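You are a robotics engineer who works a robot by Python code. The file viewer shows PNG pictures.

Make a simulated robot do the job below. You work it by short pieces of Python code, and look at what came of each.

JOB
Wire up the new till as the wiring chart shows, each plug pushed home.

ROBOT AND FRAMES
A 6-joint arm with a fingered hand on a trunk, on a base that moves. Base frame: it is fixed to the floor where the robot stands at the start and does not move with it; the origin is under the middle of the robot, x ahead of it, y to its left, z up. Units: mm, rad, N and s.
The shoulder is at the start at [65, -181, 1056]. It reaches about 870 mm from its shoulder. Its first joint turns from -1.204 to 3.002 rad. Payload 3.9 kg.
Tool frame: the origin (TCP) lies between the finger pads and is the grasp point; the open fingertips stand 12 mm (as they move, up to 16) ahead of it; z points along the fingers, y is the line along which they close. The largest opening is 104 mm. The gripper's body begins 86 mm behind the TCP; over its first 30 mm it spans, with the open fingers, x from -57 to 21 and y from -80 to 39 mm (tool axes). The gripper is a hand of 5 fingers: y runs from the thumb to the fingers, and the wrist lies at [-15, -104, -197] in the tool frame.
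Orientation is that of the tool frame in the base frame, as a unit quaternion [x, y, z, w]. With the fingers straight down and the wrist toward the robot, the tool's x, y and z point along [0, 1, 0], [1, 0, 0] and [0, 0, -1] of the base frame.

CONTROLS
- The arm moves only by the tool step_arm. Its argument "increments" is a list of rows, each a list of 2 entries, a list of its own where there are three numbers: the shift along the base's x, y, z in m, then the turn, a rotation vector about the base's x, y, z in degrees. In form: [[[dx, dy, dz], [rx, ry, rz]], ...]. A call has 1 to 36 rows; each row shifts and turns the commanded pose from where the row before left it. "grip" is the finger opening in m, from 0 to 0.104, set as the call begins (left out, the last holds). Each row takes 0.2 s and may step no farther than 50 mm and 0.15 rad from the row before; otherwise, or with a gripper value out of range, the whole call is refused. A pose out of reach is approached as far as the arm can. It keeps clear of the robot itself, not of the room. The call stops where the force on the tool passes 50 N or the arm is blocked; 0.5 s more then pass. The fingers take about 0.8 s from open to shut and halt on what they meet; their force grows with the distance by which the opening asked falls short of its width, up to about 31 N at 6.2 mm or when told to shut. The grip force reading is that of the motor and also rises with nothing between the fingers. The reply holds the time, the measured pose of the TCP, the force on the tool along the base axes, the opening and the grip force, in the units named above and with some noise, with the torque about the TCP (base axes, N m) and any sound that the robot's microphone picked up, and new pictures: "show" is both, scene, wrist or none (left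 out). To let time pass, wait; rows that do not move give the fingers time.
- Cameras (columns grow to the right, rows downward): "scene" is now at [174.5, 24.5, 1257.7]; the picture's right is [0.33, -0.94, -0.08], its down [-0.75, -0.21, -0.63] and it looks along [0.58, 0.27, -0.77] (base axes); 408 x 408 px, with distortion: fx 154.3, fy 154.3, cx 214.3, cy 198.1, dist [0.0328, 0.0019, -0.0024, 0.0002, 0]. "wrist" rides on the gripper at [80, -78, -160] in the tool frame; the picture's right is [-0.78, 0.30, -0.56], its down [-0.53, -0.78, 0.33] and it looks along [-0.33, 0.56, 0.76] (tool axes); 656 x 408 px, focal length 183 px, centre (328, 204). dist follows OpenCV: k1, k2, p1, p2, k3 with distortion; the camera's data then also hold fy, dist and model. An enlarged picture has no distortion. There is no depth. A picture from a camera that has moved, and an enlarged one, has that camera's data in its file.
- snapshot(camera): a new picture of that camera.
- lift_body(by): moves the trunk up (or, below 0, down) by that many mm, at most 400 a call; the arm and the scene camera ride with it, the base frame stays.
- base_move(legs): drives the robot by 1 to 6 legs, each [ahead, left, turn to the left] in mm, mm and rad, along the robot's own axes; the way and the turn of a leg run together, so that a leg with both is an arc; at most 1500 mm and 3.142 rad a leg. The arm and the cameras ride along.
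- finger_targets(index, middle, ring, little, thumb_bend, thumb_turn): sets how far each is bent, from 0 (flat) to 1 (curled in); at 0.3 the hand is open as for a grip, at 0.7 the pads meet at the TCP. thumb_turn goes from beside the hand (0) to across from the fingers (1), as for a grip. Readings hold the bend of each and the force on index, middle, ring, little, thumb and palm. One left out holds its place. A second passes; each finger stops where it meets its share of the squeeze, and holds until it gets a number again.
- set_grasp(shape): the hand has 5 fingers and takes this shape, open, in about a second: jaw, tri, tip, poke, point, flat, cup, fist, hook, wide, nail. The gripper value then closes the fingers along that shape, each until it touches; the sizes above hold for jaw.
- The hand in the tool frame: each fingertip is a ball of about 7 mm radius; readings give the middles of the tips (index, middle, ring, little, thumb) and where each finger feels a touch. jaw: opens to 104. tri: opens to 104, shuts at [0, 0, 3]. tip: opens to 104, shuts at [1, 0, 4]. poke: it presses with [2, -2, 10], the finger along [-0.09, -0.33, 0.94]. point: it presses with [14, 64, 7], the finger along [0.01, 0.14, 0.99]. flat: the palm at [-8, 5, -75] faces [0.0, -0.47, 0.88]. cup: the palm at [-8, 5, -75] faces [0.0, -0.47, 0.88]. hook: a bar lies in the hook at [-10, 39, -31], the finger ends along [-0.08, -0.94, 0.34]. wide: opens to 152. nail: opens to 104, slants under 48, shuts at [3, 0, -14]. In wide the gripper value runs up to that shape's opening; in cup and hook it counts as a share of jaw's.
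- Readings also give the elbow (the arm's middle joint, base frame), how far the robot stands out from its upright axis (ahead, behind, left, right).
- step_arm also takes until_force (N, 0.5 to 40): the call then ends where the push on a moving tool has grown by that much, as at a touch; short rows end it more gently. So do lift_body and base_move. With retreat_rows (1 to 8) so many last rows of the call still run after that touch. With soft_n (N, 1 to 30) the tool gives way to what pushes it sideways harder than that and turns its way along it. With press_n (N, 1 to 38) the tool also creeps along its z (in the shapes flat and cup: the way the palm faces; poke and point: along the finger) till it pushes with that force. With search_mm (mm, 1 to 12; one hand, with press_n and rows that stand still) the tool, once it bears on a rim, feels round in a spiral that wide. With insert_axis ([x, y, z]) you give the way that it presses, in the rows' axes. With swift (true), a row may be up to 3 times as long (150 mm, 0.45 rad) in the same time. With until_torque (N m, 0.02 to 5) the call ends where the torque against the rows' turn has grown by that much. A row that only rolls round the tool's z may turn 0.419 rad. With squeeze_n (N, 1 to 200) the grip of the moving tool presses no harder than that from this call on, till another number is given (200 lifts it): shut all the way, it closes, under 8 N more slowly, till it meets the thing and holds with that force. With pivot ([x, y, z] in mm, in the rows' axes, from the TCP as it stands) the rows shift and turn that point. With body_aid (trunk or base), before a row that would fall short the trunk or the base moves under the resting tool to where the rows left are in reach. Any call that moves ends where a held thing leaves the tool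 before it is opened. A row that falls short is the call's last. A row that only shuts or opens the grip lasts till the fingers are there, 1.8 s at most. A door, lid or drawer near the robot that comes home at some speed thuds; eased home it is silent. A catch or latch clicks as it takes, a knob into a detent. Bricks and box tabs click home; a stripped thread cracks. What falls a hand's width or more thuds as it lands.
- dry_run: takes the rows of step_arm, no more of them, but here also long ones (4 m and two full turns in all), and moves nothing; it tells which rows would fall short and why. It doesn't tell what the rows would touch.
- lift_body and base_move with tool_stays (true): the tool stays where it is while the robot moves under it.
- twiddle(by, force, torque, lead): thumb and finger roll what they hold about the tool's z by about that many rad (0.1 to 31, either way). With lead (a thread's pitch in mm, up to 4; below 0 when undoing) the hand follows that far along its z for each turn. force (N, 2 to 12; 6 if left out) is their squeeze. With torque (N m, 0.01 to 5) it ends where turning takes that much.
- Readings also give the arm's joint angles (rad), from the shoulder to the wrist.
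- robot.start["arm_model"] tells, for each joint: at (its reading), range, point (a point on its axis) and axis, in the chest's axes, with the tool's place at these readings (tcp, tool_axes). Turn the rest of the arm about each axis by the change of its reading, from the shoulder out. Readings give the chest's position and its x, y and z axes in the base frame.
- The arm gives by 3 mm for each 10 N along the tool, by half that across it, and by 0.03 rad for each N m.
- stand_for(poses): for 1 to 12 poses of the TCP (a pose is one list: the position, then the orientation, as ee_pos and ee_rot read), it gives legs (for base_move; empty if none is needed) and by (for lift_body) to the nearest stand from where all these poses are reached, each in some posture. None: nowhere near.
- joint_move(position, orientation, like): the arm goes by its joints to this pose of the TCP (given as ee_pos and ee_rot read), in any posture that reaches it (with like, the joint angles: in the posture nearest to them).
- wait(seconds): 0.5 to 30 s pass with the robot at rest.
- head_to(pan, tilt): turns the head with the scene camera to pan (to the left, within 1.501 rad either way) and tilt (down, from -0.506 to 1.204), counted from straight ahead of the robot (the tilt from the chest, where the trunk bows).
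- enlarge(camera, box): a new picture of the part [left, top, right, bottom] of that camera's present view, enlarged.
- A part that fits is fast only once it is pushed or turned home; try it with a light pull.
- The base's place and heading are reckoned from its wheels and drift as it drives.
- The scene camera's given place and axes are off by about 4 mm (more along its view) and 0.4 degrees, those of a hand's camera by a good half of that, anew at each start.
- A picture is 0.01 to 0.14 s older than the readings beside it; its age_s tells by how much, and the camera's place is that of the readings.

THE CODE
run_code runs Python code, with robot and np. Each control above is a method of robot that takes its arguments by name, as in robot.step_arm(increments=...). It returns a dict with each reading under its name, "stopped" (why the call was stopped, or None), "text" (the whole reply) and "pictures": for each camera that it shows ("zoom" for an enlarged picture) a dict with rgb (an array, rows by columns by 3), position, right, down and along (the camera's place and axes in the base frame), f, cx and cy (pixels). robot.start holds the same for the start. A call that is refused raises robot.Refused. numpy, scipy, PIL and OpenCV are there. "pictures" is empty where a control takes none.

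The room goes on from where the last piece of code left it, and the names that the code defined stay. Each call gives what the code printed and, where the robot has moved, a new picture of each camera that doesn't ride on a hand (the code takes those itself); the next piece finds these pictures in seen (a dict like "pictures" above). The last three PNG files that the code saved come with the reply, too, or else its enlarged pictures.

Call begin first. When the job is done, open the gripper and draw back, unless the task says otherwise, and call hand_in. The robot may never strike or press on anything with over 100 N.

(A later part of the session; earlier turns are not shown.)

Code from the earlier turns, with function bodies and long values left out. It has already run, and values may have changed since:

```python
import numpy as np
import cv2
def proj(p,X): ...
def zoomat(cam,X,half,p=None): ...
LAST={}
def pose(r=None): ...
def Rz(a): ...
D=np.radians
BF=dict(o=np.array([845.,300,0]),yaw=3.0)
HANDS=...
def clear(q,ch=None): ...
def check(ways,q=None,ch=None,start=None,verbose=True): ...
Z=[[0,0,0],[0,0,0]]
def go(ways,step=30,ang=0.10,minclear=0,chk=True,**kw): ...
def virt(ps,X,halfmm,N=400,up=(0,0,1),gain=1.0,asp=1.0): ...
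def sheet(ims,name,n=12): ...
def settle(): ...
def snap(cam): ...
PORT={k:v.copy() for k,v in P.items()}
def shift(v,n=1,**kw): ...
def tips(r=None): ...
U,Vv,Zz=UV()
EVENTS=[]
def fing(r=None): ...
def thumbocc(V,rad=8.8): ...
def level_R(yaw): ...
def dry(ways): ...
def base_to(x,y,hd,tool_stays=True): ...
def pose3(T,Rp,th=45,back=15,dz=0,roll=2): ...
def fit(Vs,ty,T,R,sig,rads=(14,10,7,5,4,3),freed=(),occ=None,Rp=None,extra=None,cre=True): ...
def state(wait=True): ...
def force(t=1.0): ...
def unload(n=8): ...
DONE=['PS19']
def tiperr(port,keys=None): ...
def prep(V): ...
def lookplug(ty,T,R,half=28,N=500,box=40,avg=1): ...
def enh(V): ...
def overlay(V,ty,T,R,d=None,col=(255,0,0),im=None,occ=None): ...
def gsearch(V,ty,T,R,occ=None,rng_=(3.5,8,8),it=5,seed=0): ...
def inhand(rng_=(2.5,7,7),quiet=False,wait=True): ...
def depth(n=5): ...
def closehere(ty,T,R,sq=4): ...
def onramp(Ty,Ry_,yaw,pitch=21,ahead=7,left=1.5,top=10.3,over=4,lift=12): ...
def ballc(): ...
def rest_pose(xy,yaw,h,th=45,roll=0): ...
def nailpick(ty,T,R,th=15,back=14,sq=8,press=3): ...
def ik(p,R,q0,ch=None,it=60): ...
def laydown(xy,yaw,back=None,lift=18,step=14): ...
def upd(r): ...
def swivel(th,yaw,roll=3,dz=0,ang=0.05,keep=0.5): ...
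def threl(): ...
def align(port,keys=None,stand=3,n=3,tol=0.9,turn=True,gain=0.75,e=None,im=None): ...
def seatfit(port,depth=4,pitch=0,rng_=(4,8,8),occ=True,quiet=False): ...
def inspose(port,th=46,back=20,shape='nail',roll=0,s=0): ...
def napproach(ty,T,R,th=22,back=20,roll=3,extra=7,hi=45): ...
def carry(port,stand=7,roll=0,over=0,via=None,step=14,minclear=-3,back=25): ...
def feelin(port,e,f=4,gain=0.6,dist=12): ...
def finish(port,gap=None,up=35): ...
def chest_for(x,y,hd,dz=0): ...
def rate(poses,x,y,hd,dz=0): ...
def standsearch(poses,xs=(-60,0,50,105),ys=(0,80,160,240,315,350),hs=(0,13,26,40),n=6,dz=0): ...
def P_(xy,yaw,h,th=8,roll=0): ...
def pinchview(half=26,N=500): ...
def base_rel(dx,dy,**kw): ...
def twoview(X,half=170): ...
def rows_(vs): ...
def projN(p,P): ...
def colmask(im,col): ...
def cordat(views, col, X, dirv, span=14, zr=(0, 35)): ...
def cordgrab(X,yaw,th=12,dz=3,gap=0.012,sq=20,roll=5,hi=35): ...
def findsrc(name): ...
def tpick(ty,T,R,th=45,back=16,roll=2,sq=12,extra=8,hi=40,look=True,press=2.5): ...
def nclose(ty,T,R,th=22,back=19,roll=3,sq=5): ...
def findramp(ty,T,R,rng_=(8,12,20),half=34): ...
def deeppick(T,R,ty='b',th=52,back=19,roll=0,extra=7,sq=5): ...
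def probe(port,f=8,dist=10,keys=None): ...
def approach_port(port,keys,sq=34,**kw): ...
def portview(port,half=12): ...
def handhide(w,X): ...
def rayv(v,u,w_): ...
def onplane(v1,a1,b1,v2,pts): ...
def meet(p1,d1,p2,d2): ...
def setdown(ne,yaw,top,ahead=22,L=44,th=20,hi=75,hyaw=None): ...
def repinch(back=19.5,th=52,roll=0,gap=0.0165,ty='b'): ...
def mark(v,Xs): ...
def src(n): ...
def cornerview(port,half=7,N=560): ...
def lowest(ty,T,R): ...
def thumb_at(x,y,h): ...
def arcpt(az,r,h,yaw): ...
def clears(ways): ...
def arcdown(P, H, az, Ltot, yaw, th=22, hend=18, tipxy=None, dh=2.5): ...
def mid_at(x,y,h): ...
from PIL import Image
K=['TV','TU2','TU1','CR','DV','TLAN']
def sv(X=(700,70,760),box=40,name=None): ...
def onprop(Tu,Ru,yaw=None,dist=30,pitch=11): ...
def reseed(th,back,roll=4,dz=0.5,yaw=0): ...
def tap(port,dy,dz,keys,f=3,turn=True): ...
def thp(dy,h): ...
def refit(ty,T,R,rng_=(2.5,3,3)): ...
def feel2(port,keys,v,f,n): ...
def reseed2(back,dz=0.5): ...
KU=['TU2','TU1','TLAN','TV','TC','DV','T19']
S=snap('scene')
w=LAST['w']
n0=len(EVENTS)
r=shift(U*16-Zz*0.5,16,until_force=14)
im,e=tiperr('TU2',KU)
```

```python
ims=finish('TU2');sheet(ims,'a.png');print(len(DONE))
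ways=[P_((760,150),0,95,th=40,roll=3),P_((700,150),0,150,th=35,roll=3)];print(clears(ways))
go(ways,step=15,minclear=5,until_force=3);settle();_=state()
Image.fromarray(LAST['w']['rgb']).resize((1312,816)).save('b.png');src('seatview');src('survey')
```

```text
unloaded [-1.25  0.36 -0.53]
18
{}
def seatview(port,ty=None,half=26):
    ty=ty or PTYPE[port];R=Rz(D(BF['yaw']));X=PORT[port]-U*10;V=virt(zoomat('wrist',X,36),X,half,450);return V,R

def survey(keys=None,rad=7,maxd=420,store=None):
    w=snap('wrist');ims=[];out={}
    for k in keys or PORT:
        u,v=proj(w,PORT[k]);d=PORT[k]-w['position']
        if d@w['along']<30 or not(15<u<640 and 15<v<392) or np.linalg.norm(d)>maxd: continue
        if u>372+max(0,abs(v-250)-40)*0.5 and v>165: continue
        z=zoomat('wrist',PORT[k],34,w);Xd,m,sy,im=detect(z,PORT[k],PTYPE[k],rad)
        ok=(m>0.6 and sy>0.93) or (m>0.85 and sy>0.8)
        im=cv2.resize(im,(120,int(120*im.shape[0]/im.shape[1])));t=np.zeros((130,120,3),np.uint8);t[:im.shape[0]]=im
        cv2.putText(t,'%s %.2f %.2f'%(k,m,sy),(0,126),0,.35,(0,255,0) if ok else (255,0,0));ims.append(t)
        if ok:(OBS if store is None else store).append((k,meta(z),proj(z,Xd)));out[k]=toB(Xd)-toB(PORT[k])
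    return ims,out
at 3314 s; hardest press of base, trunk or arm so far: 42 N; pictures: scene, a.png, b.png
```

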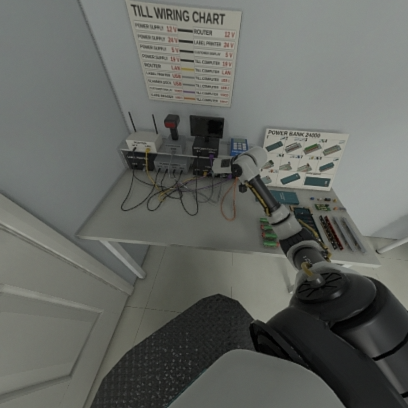

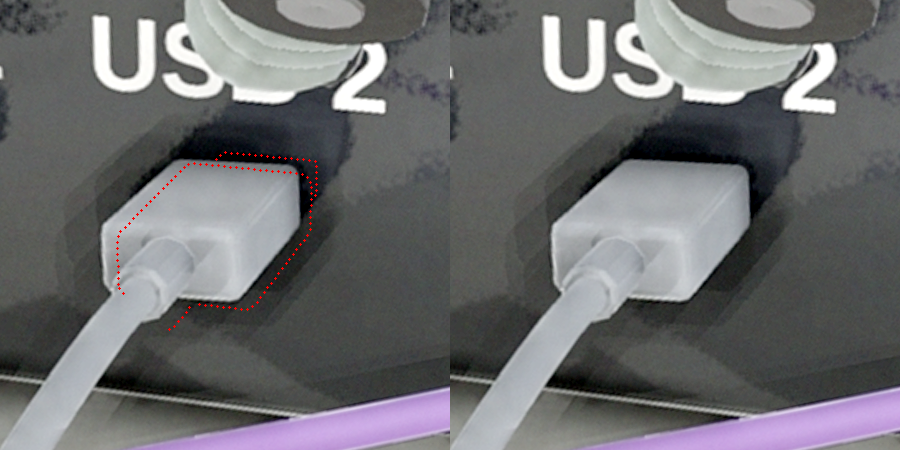

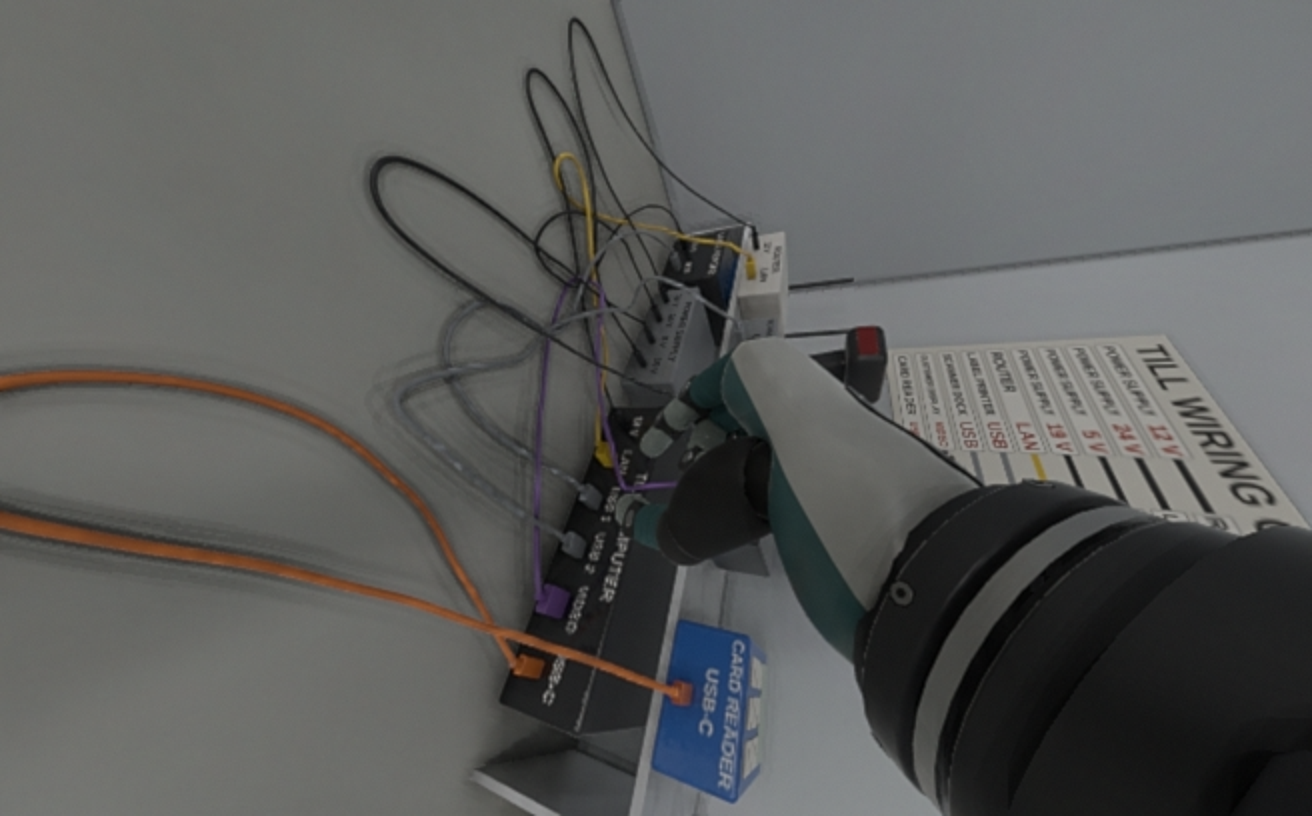

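```python
def tiles(keys,half=26):
    w=snap('wrist');out=[]
    for k in keys:
        X=PORT[k]-U*10;u,v=proj(w,X);d=np.linalg.norm(X-w['position'])
        if not(10<u<646 and 10<v<398): print(k,'out of view');continue
        V=prep(virt(zoomat('wrist',X,max(34,183*half*1.5/d),w),X,half,300));im=enh(V).copy();cv2.putText(im,k,(4,18),0,.6,(255,255,0),2);out.append(im)
    return out
def grid(ims,name,n=5):
    ims=list(ims)+[np.zeros_like(ims[0])]*(-len(ims)%n);Image.fromarray(np.vstack([np.hstack(ims[i:i+n]) for i in range(0,len(ims),n)])).save(name)
ways=[P_((720,110),0,215,th=22,roll=3),P_((790,90),0,225,th=22,roll=3)];print(dry(ways).split('\n')[0],clears(ways))
go(ways,step=20,minclear=15,until_force=3);settle();_=state()
A=tiles(['T19','TLAN','TU1','TU2','TV','TC','D5','DV','CR']);grid(A,'a.png')
Image.fromarray(LAST['w']['rgb']).resize((1312,816)).save('b.png')
```

```text
every row is in reach {}
at 3322 s; hardest press of base, trunk or arm so far: 42 N; pictures: scene, a.png, b.png
```

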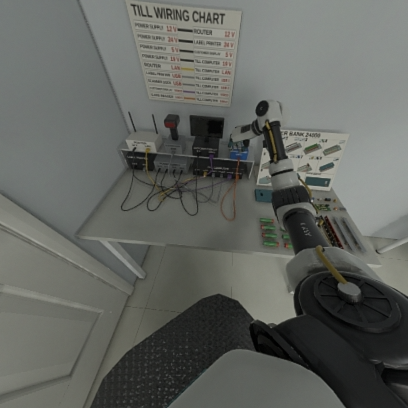

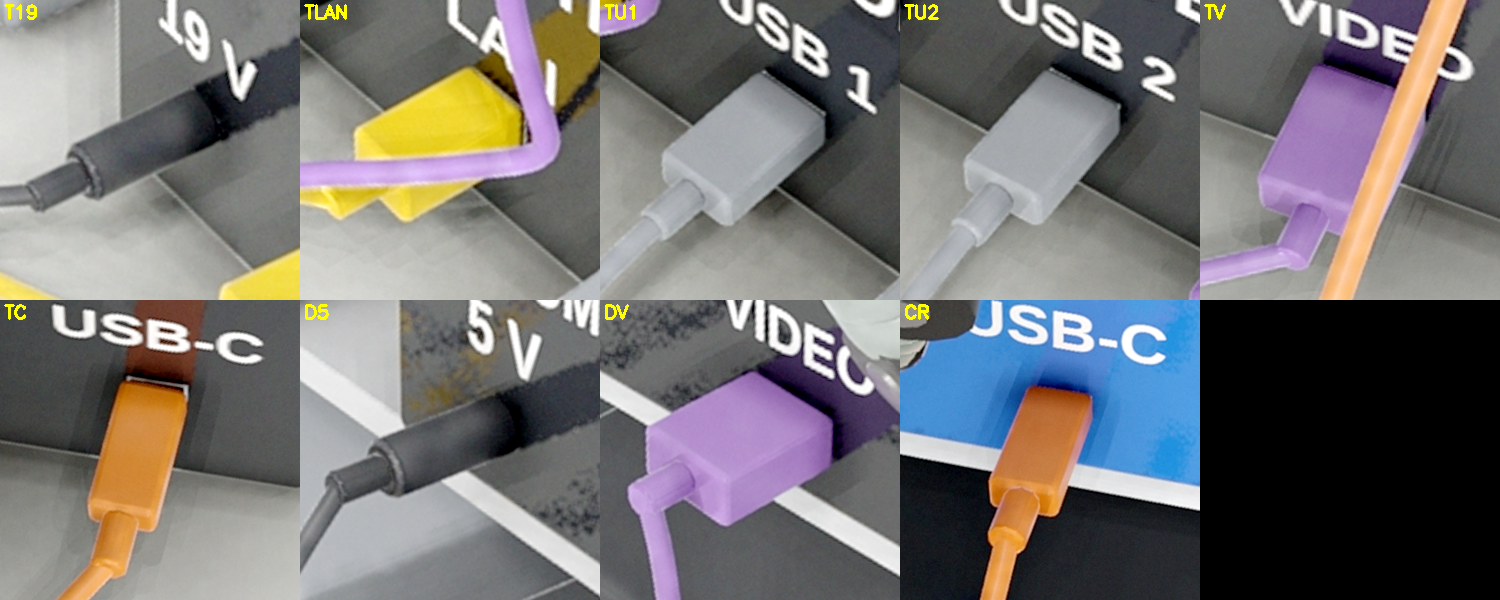

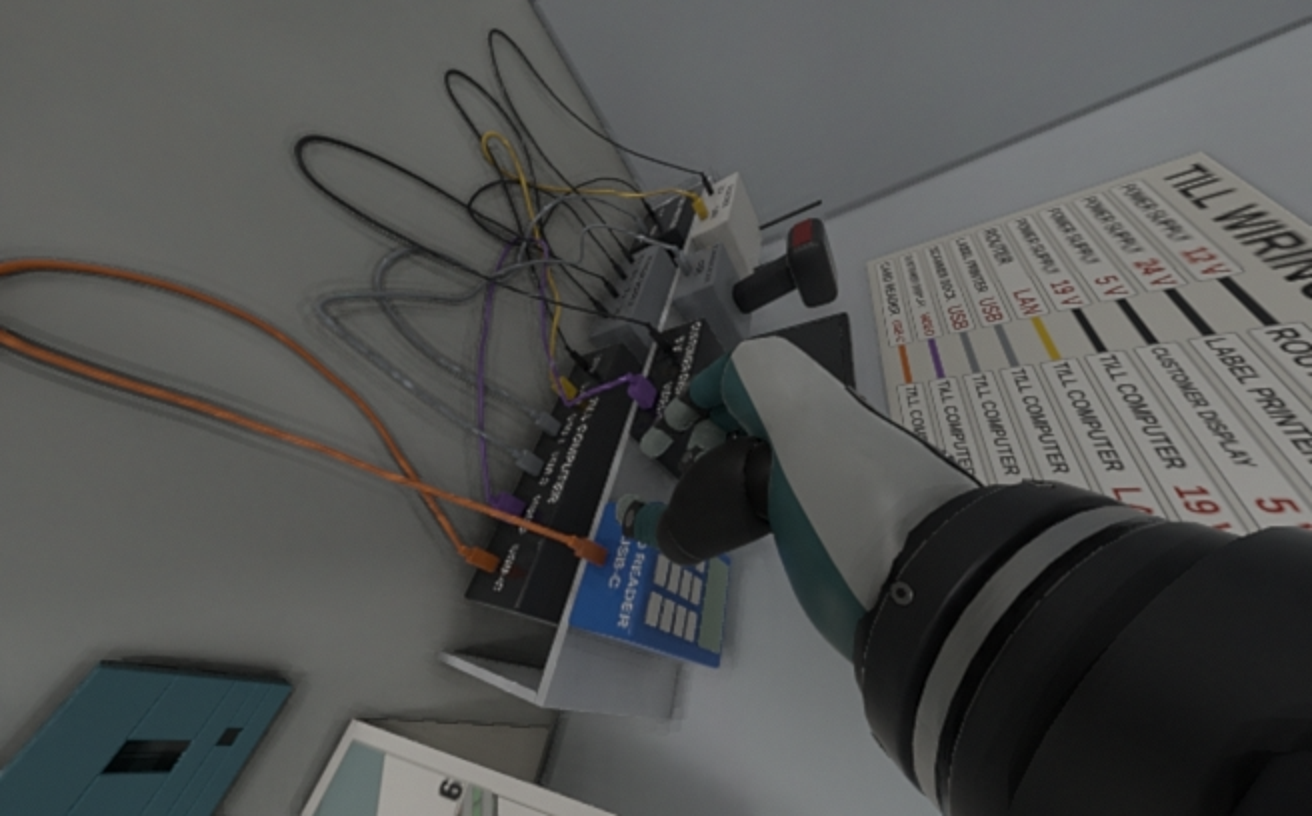

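```python
def big(k,half=18):
    w=snap('wrist');X=PORT[k]-U*10;d=X-w['position'];print(k,'elev %.1f az %.1f dist %.0f'%(np.degrees(np.arctan2(-d[2],np.hypot(*d[:2]))),np.degrees(np.arctan2(d[1],d[0])),np.linalg.norm(d)))
    return enh(prep(virt(zoomat('wrist',X,34,w),X,half,600)))
a=big('TC')
ways=[(pose()[0]+[0,15,123],pose()[1])];print(dry(ways).split('\n')[0],clears(ways))
go(ways,step=20,minclear=15,until_force=3);settle();_=state()
b=big('CR');c=big('TC')
sheet([a,b,c],'a.png')
```

```text
TC elev 58.0 az 13.1 dist 375
every row is in reach {}
CR elev 58.2 az 13.0 dist 375
TC elev 66.1 az 8.7 dist 483
at 3328 s; hardest press of base, trunk or arm so far: 42 N; pictures: scene, a.png
```

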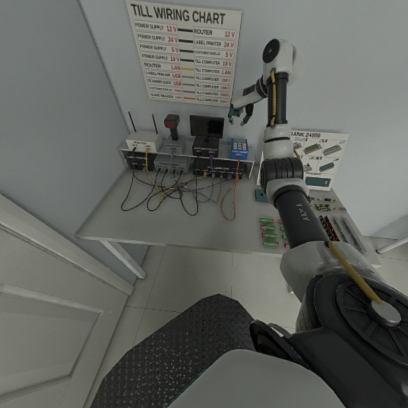

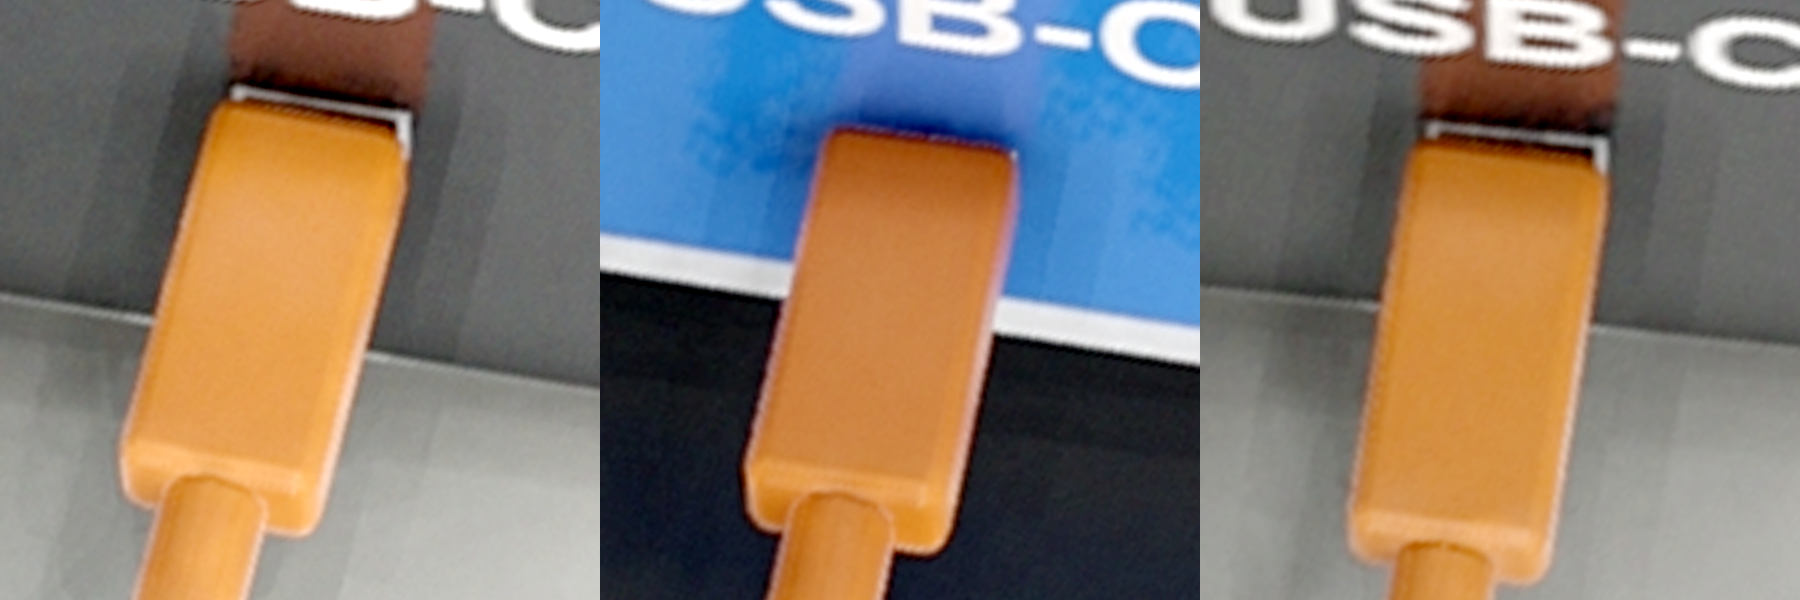

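```python
def bigs(keys,half=17,N=380):
    w=snap('wrist');out=[]
    for k in keys:
        X=PORT[k]-U*8;d=X-w['position'];el=np.degrees(np.arctan2(-d[2],np.hypot(*d[:2])));az=np.degrees(np.arctan2(d[1],d[0]))
        im=enh(prep(virt(zoomat('wrist',X,34,w),X,half,N))).copy();cv2.putText(im,'%s el%.0f az%.0f'%(k,el,az),(4,N-8),0,.6,(255,255,0),2);out.append(im)
    return out
p,Rm=pose();B=[]
for yy,keys in ((175,['TV','TU2']),(270,['TU1','TLAN','DV']),(360,['T19','D5'])):
    ways=[(np.array([p[0]-4,yy,p[2]-30]),Rm)];t=dry(ways).split('\n')[0];print(yy,t[:80])
    if 'every row' not in t: break
    print(clears(ways));go(ways,step=22,minclear=15,until_force=3);settle();_=state();B+=bigs(keys)
grid(B,'a.png',4)
```

```text
175 every row is in reach
{}
270 every row is in reach
{}
360 would fall short: row 1 (row 1: the arm is stretched; short by 5.0 mm and 0.0 ra
at 3338 s; hardest press of base, trunk or arm so far: 42 N; pictures: scene, a.png
```

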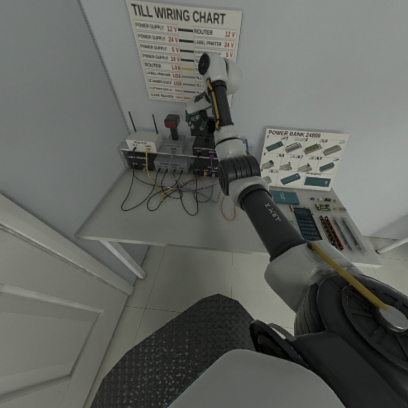

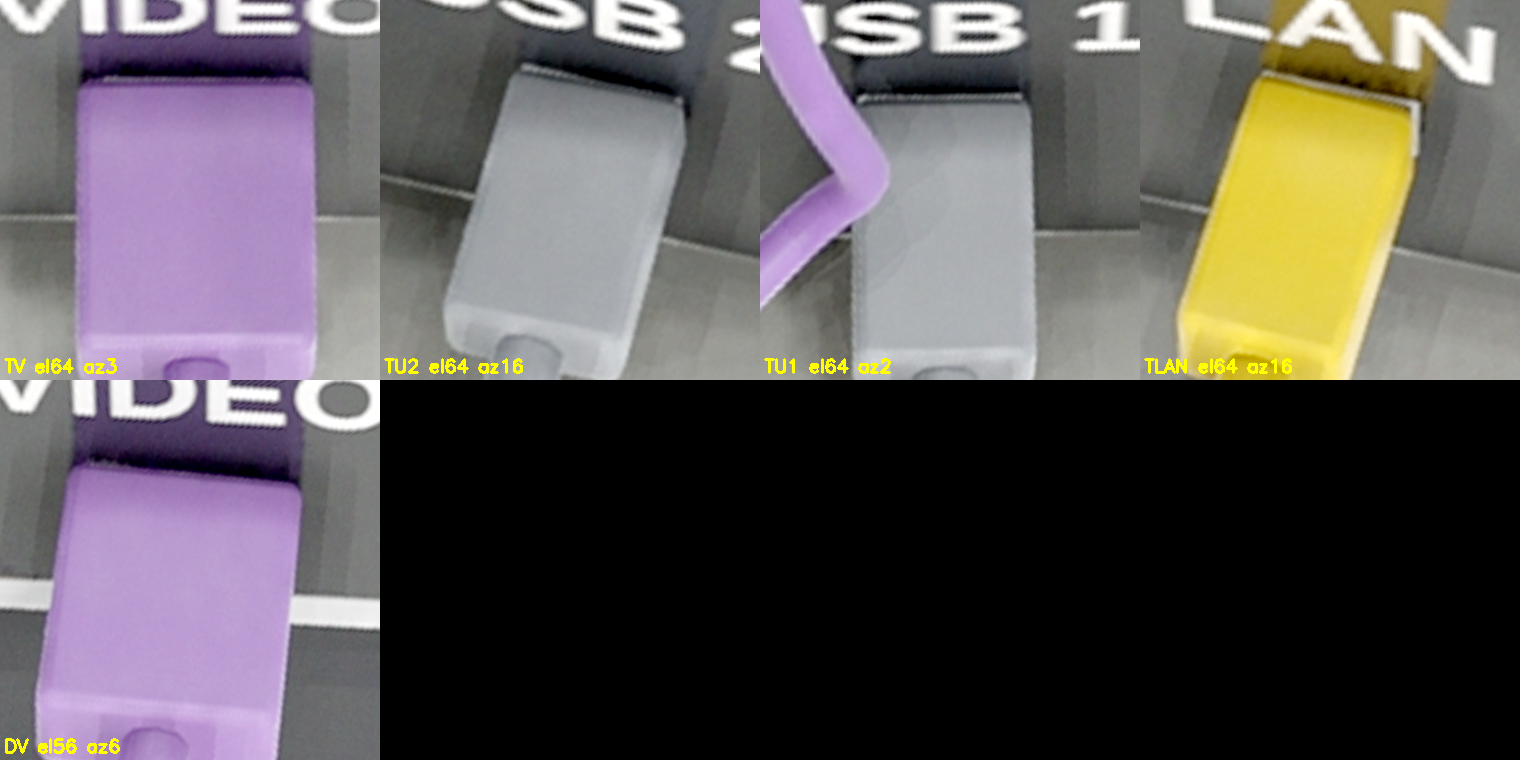

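```python
ways=[P_((740,130),0,250,th=25,roll=3),P_((700,0),0,200,th=35,roll=3)];print(dry(ways).split('\n')[0],clears(ways))
go(ways,step=22,minclear=15,until_force=3);settle();_=state()
S=snap('scene');w=LAST['w']
sv((740,60,800),40,'a.png');Image.fromarray(w['rgb']).resize((1312,816)).save('b.png');print(S['position'],w['position'])
```

```text
Traceback (most recent call last):
  File "code512", line 1, in <module>
    ways=[P_((740,130),0,250,th=25,roll=3),P_((700,0),0,200,th=35,roll=3)];print(dry(ways).split('\n')[0],clears(ways))
                                                                                                          ~~~~~~^^^^^^
  File "code354", line 3, in clears
    c=check(ways,verbose=False);q=c[2];S,N=spheres(q,None);P=toB(S[:,:3]);out={}
                                  ~^^^
TypeError: 'NoneType' object is not subscriptable
at 3338 s; hardest press of base, trunk or arm so far: 42 N; pictures: scene
```

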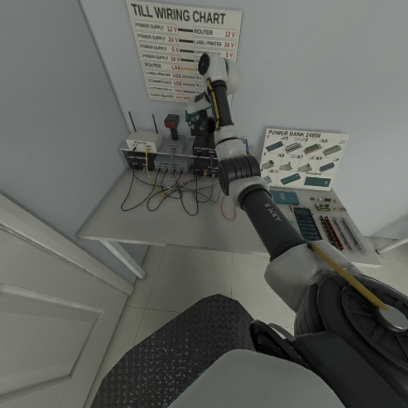

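```python
print(LAST['joint angles']);p,Rm=pose();print(p)
for ways in ([(np.array([p[0],175,p[2]]),Rm)],[(np.array([p[0],175,p[2]]),Rm),P_((770,90),0,230,th=25,roll=3)],[(np.array([p[0],175,p[2]]),Rm),P_((770,90),0,230,th=25,roll=3),P_((760,0),0,200,th=35,roll=3)]):
    print(dry(ways).split('\n')[0][:120]);check(ways)
```

```text
[1.403, 0.307, 0.0, 0.965, 0.572, -1.614, -1.059]
[ 782.12  271.9  1062.55]
every row is in reach
check: clear (114.3, 'hand12', 'disp') margin 0.29 q6 1.64 q [ 1.28  0.52  0.    1.16  0.79 -1.72 -1.05]
every row is in reach
check: clear (95.5, 'hand9', 'board') margin 0.29 q6 1.49 q [ 0.84  0.82  0.    1.46  1.12 -1.49 -1.03]
every row is in reach
check: clear (63.9, 'hand8', 'board') margin 0.29 q6 0.77 q [ 0.17  1.42  0.    1.65  1.64 -0.77 -1.1 ]
at 3338 s; hardest press of base, trunk or arm so far: 42 N; pictures: scene
```

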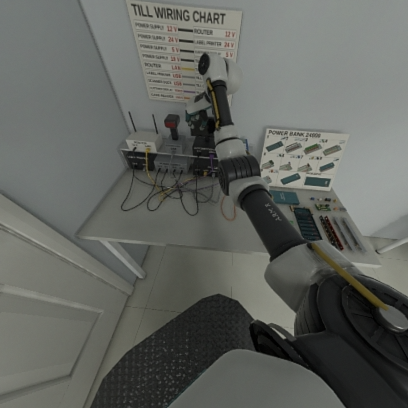

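```python
go([(np.array([p[0],175,p[2]]),Rm),P_((770,130),0,240,th=25,roll=3)],step=22,minclear=15,until_force=3);settle();_=state();w1=LAST['w']
XS=[815,800,780,760,740,720,700]
v1=[zoomat('wrist',[x,62,z],60,w1) for x,z in ((805,860),(740,790))]
go([P_((765,10),0,205,th=35,roll=3)],step=22,minclear=15,until_force=3);settle();_=state();w2=LAST['w']
v2=[zoomat('wrist',[x,62,z],60,w2) for x,z in ((805,860),(740,790))]
STR=[]
for x in XS:
    i=0 if x>=780 else 1
    X,s=cordat([v1[i],v2[i]],'o',(x,62),(1,0,0),span=25,zr=(33 if x>=740 else 12,170));STR.append(X);print(x,X,round(float(s),2))
Image.fromarray(w2['rgb']).resize((1312,816)).save('b.png')
```

```text
815 [815.    63.75 884.75] 5.21
800 [800.   64.5 868.5] 5.19
780 [780.    65.25 849.5 ] 5.16
760 [760.   64.  833.5] 4.99
740 [740.    64.75 814.75] 4.51
720 [720.    65.25 798.25] 5.1
700 [700.    65.5  788.25] 4.58
at 3354 s; hardest press of base, trunk or arm so far: 42 N; pictures: scene, b.png
```

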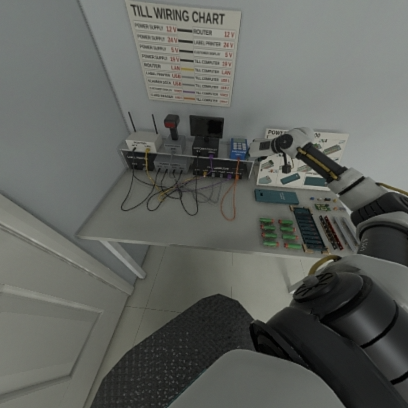

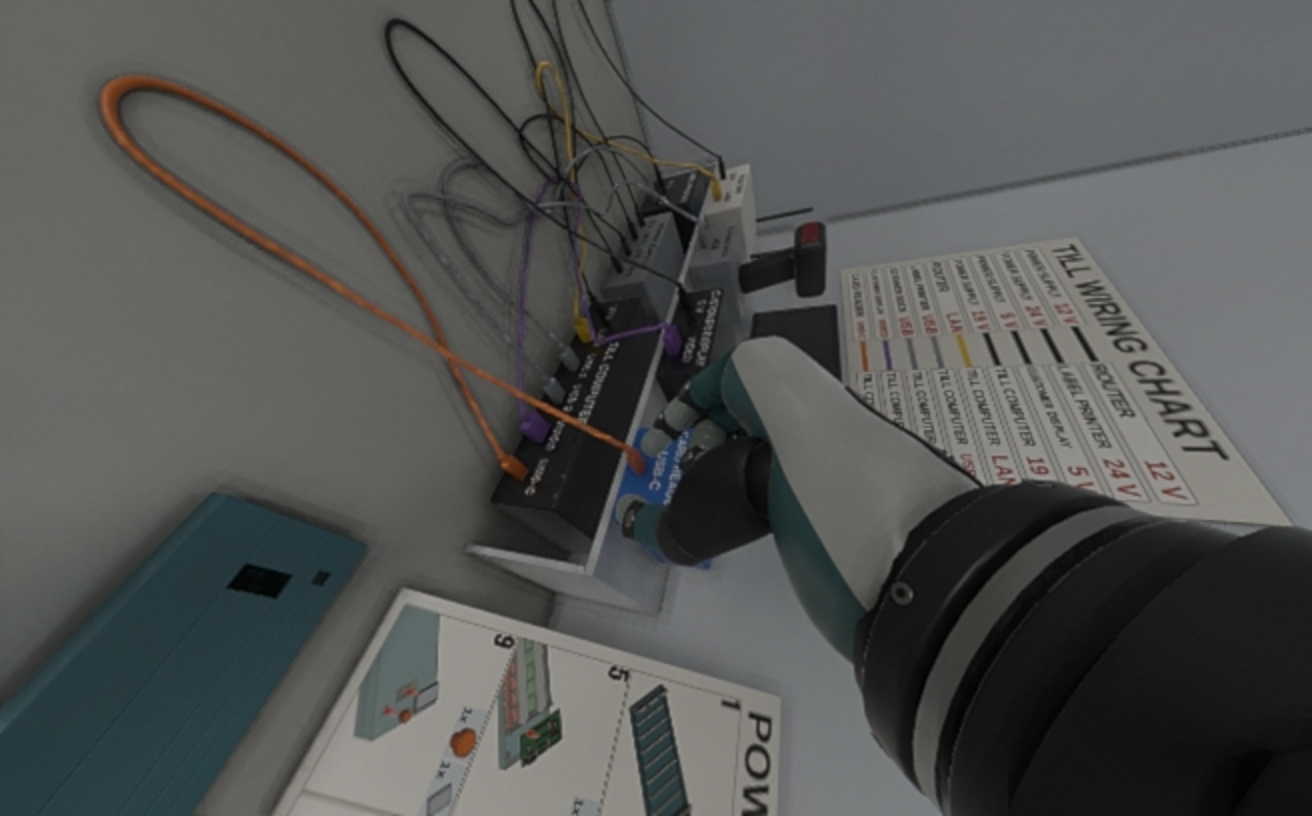

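```python
Rt=level_R(BF['yaw']);Tt=PORT['TC']-U*1.5
pg,Rg=pose3(Tt,Rt,th=46,back=17,dz=0,roll=4)
SP=np.array([a+(b-a)*t for a,b in zip(STR[:-1],STR[1:]) for t in np.linspace(0,1,6)])
def strand(p,R): return round(min(np.linalg.norm(SP-(p+R@np.array(h,float)),axis=1).min()-r for h,r in HANDS),1)
ways=[(pg+[-55,-42,120],Rg),(pg+[-45,-42,50],Rg),(pg+[-22,-36,16],Rg),(pg+[-6,-15,14],Rg),(pg+[-2,0,14],Rg)]
print(dry(ways+[(pg,Rg)]).split('\n')[0])
for k in range(1,len(ways)+1): print(k,clears(ways[:k]),'strand',strand(*ways[k-1]))
print(strand(pg,Rg),check(ways+[(pg,Rg)]))
```

```text
every row is in reach
1 {'board': (42.2, 'hand8')} strand 58.3
2 {'board': (32.7, 'hand8'), 'bank': (54.4, 'hand8')} strand 12.4
3 {'table': (50.2, 'hand8'), 'lower': (40.8, 'hand12'), 'shelf': (39.8, 'hand11'), 'upper': (45.4, 'hand11'), 'board': (17.6, 'hand8'), 'bank': (22.2, 'hand8'), 'batt': (59.7, 'cam')} strand 13.8
4 {'table': (48.2, 'hand8'), 'lower': (23.9, 'hand12'), 'shelf': (25.0, 'hand11'), 'upper': (32.1, 'hand11'), 'board': (25.8, 'hand7'), 'bank': (34.6, 'cam')} strand -6.2
5 {'table': (48.2, 'hand8'), 'lower': (19.3, 'hand12'), 'shelf': (21.1, 'hand11'), 'upper': (28.6, 'hand11'), 'board': (37.5, 'hand7'), 'bank': (34.1, 'cam')} strand -13.5
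check: clear (17.3, 'hand12', 'lower') margin 0.89 q6 0.65 q [ 0.64  0.73  0.    0.99  1.32 -0.83 -1.84]
-2.6 ((17.3, 'hand12', 'lower'), np.float64(0.8919175714075389), array([ 0.64,  0.73,  0.  ,  0.99,  1.32, -0.83, -1.84]))
at 3354 s; hardest press of base, trunk or arm so far: 42 N; pictures: scene
```

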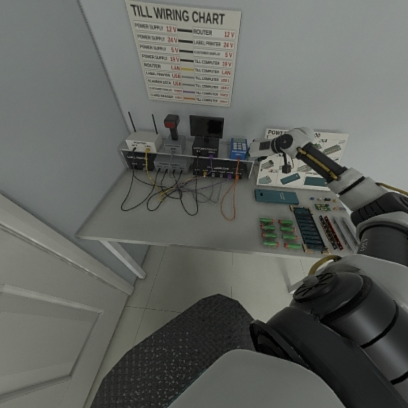

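```python
upd(robot.step_arm(increments=[Z],grip=0.020,squeeze_n=12))
go(ways[:3],step=12,minclear=10,until_force=3);go(ways[3:],step=5,minclear=10,until_force=3);settle();_=state()
V=lookplug('c',Tt,Rt);oc=thumbocc(V);T0,R0,sc,b=gsearch(V,'c',Tt,Rt,oc,(3,1,1));print(sc,b)
T,R,_,x=fit(V,'c',T0,Rt,[1,1,1,.005,.005,.005],occ=oc);p,Rm=pose();e=Rt.T@(p+Rm@tips().mean(0)-T);print('plug',Rt.T@(T-PORT['TC']),'tips',e,LAST['mean force'])
sheet([overlay(V,'c',T,R,occ=oc),sv((800,60,810),30)],'a.png')
```

```text
0.9735468001152116 [-0.84 -1.01 -0.3  -0.25 -0.08]
plug [-3.27 -0.18  1.7 ] tips [-16.92  -2.16  12.03] [0.27, -0.24, -0.08]
at 3366 s; hardest press of base, trunk or arm so far: 42 N; pictures: scene, a.png
```

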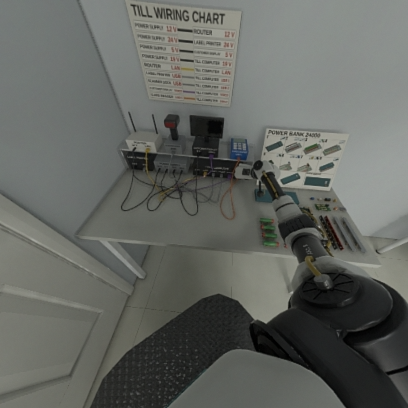

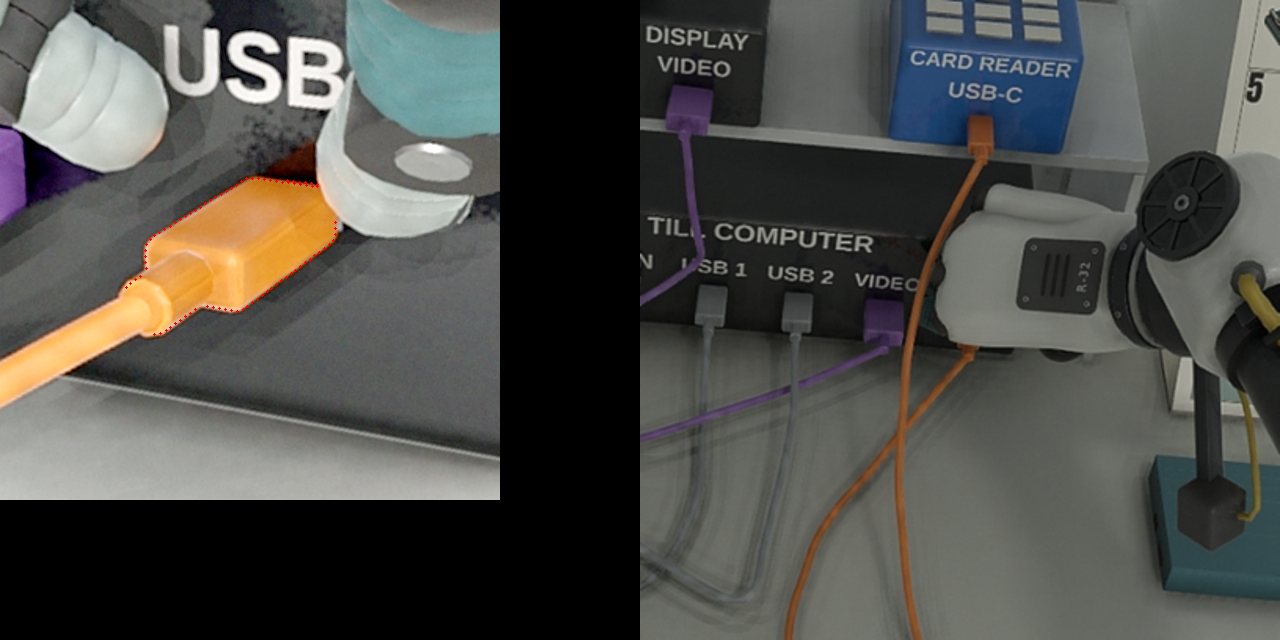

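```python
shift(Rt@np.array([-18-e[0],-e[1]*0.9,-e[2]]),8,until_force=2);upd(robot.step_arm(increments=[Z]));_=state()
V=lookplug('c',T,Rt);oc=thumbocc(V);T0,R0,sc,b=gsearch(V,'c',T,Rt,oc,(2.5,1,1))
T,R,_,x=fit(V,'c',T0,Rt,[1,1,1,.005,.005,.005],occ=oc);p,Rm=pose();e=Rt.T@(p+Rm@tips().mean(0)-T);print(sc,'plug',Rt.T@(T-PORT['TC']),'tips',e)
if max(abs(e[1]),abs(e[2]))>0.9: shift(Rt@np.array([0,-e[1]*0.7,-e[2]*0.7]),2,hold=1);_=state();p,Rm=pose();print(Rt.T@(p+Rm@tips().mean(0)-T))
im0=overlay(V,'c',T,R,occ=oc)
closehere('c',T,Rt,sq=10);print(force(0.6));inhand.__defaults__=((1.5,2,2),False,True)
im,e=tiperr('TC',K);depth(2);sheet([im0,im],'a.png')
```

```text
0.854402963598405 plug [-4.51 -0.99  0.76] tips [-17.03   0.25   0.82]
t 3370.4 gap 9.1 gf 10.0 ff [9.2, 0.1, 0.0, 0.0, 9.0, 0.0] tips [[0.7, 8.7, 3.6], [0.2, -11.8, 1.9]] touch [2.2, 4.8, 4.0] [0.6, -7.5, 3.2]
[ 0.09  0.53 -0.25]
in hand: score 0.88 pinch [-19.65   0.69   1.68] ypr [ 4.72 -1.77 -1.14] moved [ 1.7  0.6 -1.4  2.8 -2.7]
  local ['TU2*', 'TU1*', 'DV*'] [ 0.06 -0.48 -0.03] rms 0.18
  tip error [ 3.8  -0.13  0.35]
touch [[0.8, 4.8, 3.9], [0.1, -7.2, 2.6]] depth [-0.64  0.81] mean 0.09 gf 10.0
at 3372 s; hardest press of base, trunk or arm so far: 42 N; pictures: scene, a.png
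```

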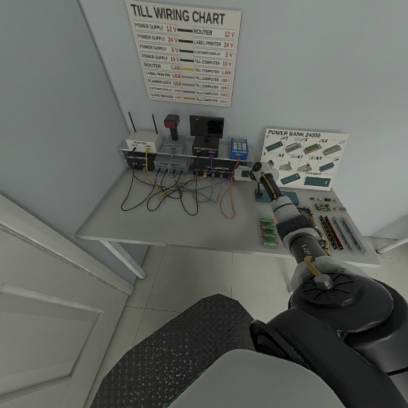

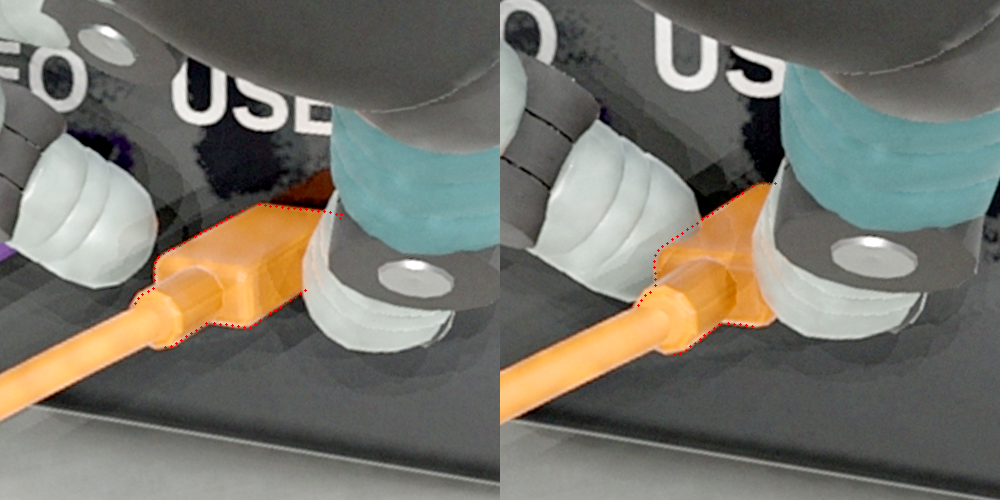

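```python
n0=len(EVENTS)
upd(robot.step_arm(increments=[Z]*2,grip=0.0,squeeze_n=24));fing()
r=shift(U*13,15,until_force=17);print(r['wrist_force']);fing();print(EVENTS[n0:])
im,e=tiperr('TC',K);print(np.array(LAST['mean force'])@Rz(D(BF['yaw'])))
sheet([im],'a.png')
```

```text
t 3373.2 gap 5.8 gf 24.7 ff [22.0, 0.0, 0.1, 0.0, 21.7, 0.0] tips [[1.8, 9.4, 3.9], [-0.8, -12.4, 2.4]] touch [0.7, 5.1, 4.1] [0.2, -7.0, 3.1]
  >> 3376.6 stopped in row 14: the force on the tool changed by as much as was asked; the commanded po {}
[-6.7, 2.5, 1.0]
t 3376.6 gap 5.8 gf 24.2 ff [24.8, 0.0, 0.1, 0.1, 23.3, 0.0] tips [[1.2, 8.8, 3.7], [1.0, -11.2, 1.8]] touch [1.4, 5.7, 3.9] [1.4, -7.1, 3.3]
[(3376.6, 'stopped in row 14: the force on the tool changed by as much as was asked; the commanded po', {})]
in hand: score 0.79 pinch [-19.98   0.33   1.58] ypr [ 3.34 -2.21 -4.1 ] moved [-1.1  0.5 -0.3 -0.7 -3.1]
  local ['TU2*', 'TU1*', 'DV*'] [-0.19  0.33 -0.09] rms 0.17
  tip error [ 5.83 -0.03  0.62]
[-7.26  1.76  0.6 ]
at 3377 s; hardest press of base, trunk or arm so far: 42 N; pictures: scene, a.png
```

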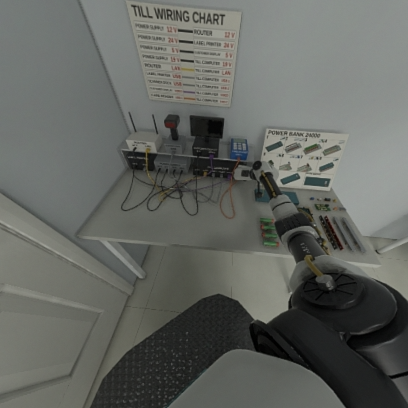

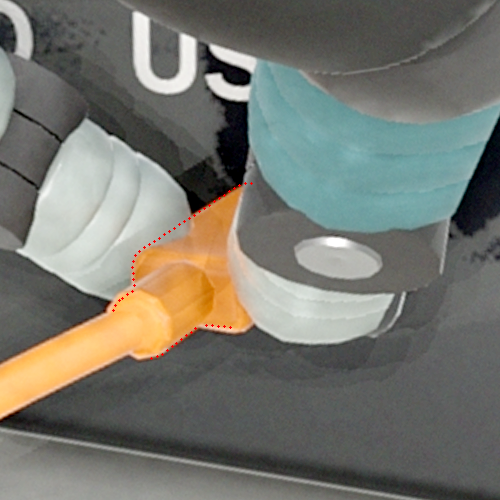

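```python
src('unload');unload()
upd(robot.step_arm(increments=[Z]*3,grip=0.021));shift([0,0,14],4)
go(ways[::-1][1:],step=8,minclear=10,until_force=3)
w2_=[P_((765,10),0,205,th=35,roll=3),P_((790,90),0,225,th=22,roll=3)];print(dry(w2_).split('\n')[0],clears(w2_))
go(w2_,step=20,minclear=15,until_force=3);settle();_=state()
sheet([a,big('TC'),big('CR')],'a.png')
```

```text
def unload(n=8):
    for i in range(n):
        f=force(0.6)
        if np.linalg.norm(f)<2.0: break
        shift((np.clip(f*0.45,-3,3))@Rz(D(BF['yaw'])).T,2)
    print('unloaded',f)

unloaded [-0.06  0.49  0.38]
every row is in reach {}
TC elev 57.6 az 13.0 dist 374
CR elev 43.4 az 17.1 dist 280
at 3396 s; hardest press of base, trunk or arm so far: 42 N; pictures: scene, a.png
```

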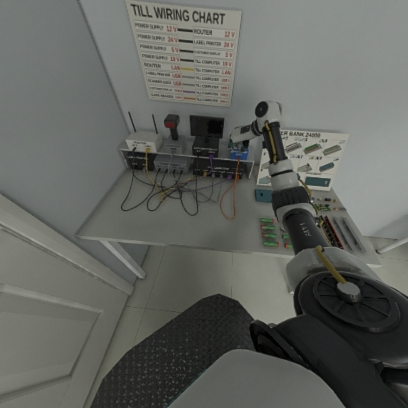

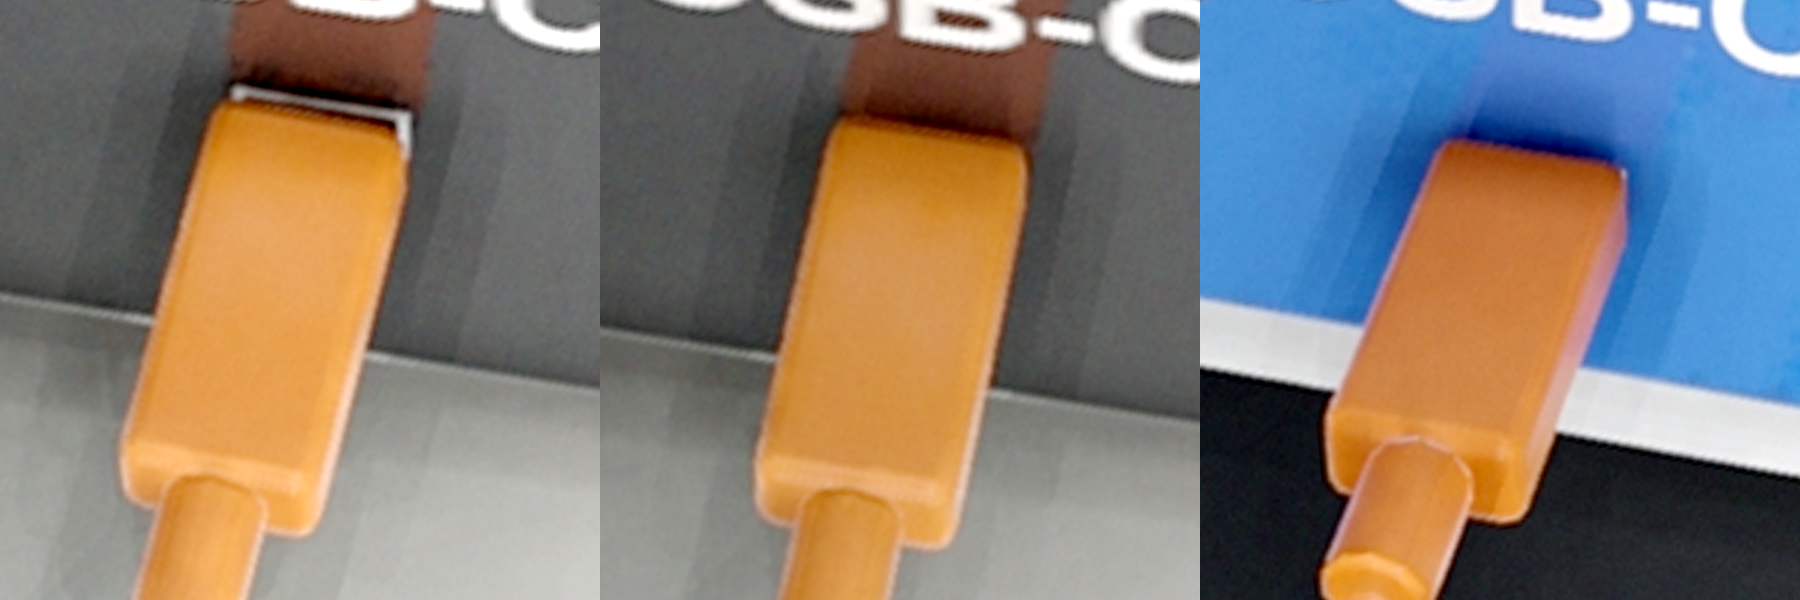

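```python
print(LAST['robot x, y, heading'],BF)
VP={y:P_((785-(y-90)*0.047,y),-45,315,th=22,roll=3) for y in (260,370,460,560,620)}
for y,(p_,R_) in VP.items():
    print(y,(p_+R_@np.array([80,-78,-160.])).round(),[round(float(rate([(p_,R_)],bx,by,hd)[0]),2) for bx,by,hd in ((5,97,38.4),(60,200,38.4),(60,300,38.4),(100,300,30))])
```

```text
[4.8, 97.6, 0.67] {'o': array([848.96, 293.48,   0.  ]), 'yaw': np.float64(2.46411942091956)}
260 [ 622.  296. 1174.] [0.13, 0.18, 0.22, 0.08]
370 [ 617.  406. 1174.] [-0.04, 0.05, 0.18, 0.02]
460 [ 613.  496. 1174.] [-9.0, -0.1, 0.07, -0.19]
560 [ 608.  596. 1174.] [-9.0, -0.21, -0.11, -0.34]
620 [ 605.  656. 1174.] [-9.0, -9.0, -0.18, -0.39]
at 3396 s; hardest press of base, trunk or arm so far: 42 N; pictures: none, as the robot has not moved
```

```python
for bx,by,hd in ((40,300,38.4),(100,315,38.4)):
  for yaw,dy in ((0,70),(20,110),(-20,20)):
    for h,th in ((250,22),(290,22),(250,30)):
        ps_=[P_((775-(y-90)*0.047,y+dy),yaw,h,th=th,roll=3) for y in (285,400,490,590)]
        print(bx,by,yaw,h,th,[round(float(rate([q],bx,by,hd)[0]),2) for q in ps_])
```

```text
40 300 0 250 22 [0.37, 0.32, 0.12, -0.05]
40 300 0 290 22 [0.29, 0.28, 0.11, -0.04]
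40 300 0 250 30 [0.49, 0.3, 0.08, -0.08]
40 300 20 250 22 [0.24, 0.29, 0.12, -9.0]
40 300 20 290 22 [0.17, 0.26, 0.11, -9.0]
40 300 20 250 30 [0.36, 0.3, 0.11, -9.0]
40 300 -20 250 22 [0.46, 0.35, 0.11, -0.07]
40 300 -20 290 22 [0.36, 0.28, 0.11, -0.07]
40 300 -20 250 30 [0.53, 0.3, 0.06, -0.11]
100 315 0 250 22 [0.47, 0.24, 0.08, -0.11]
100 315 0 290 22 [0.36, 0.16, 0.08, -0.11]
100 315 0 250 30 [0.51, 0.3, 0.03, -0.16]
100 315 20 250 22 [0.28, 0.2, 0.09, -0.07]
100 315 20 290 22 [0.19, 0.13, 0.09, -0.07]
100 315 20 250 30 [0.44, 0.28, 0.08, -0.1]
100 315 -20 250 22 [0.47, 0.23, 0.07, -0.14]
100 315 -20 290 22 [0.48, 0.14, 0.07, -0.14]
100 315 -20 250 30 [0.39, 0.27, -0.0, -0.2]
at 3396 s; hardest press of base, trunk or arm so far: 42 N; pictures: none, as the robot has not moved
```

```python
ways=[P_((745,130),0,260,th=25,roll=3)];print(dry(ways).split('\n')[0],clears(ways))
go(ways,step=20,minclear=15,until_force=3)
base_to(35,300,38.4,tool_stays=False);_=state();print(clear(np.array(LAST['joint angles'])))
B2=[]
for y,keys in ((355,['T19','D5','TLAN']),(475,['PS19','PS5','SUSB']),(570,['PS24','PS12','RLAN'])):
    ways=[P_((775-(y-160)*0.047,y),0,265,th=22,roll=3)];t=dry(ways).split('\n')[0];print(y,t[:80])
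    if 'every row' not in t or check(ways) is None: break
    go(ways,step=20,minclear=15,until_force=3);settle();_=state();B2+=bigs(keys,half=19)
grid(B2,'a.png',3)
```

```text
every row is in reach {}
[39.2, 307.0, 0.658] [0.881, 0.735, 0.0, 1.592, 1.031, -1.593, -0.901] [467.3, 133.4, 999.5] [777.5, 331.9, 1004.9]
(54.8, 'hand11', 'scan')
355 every row is in reach
check: clear (52.9, 'hand11', 'scan') margin 0.34 q6 1.67 q [ 0.94  0.66  0.    1.55  0.99 -1.67 -0.88]
475 every row is in reach
check: clear (52.5, 'hand11', 'scan') margin 0.31 q6 1.68 q [ 1.1   0.31  0.    1.38  0.63 -1.68 -0.93]
570 every row is in reach
check: clear (81.1, 'hand8', 'scan') margin 0.35 q6 1.56 q [ 1.23  0.1   0.    1.14  0.42 -1.56 -0.95]
at 3418 s; hardest press of base, trunk or arm so far: 42 N; pictures: scene, a.png
```

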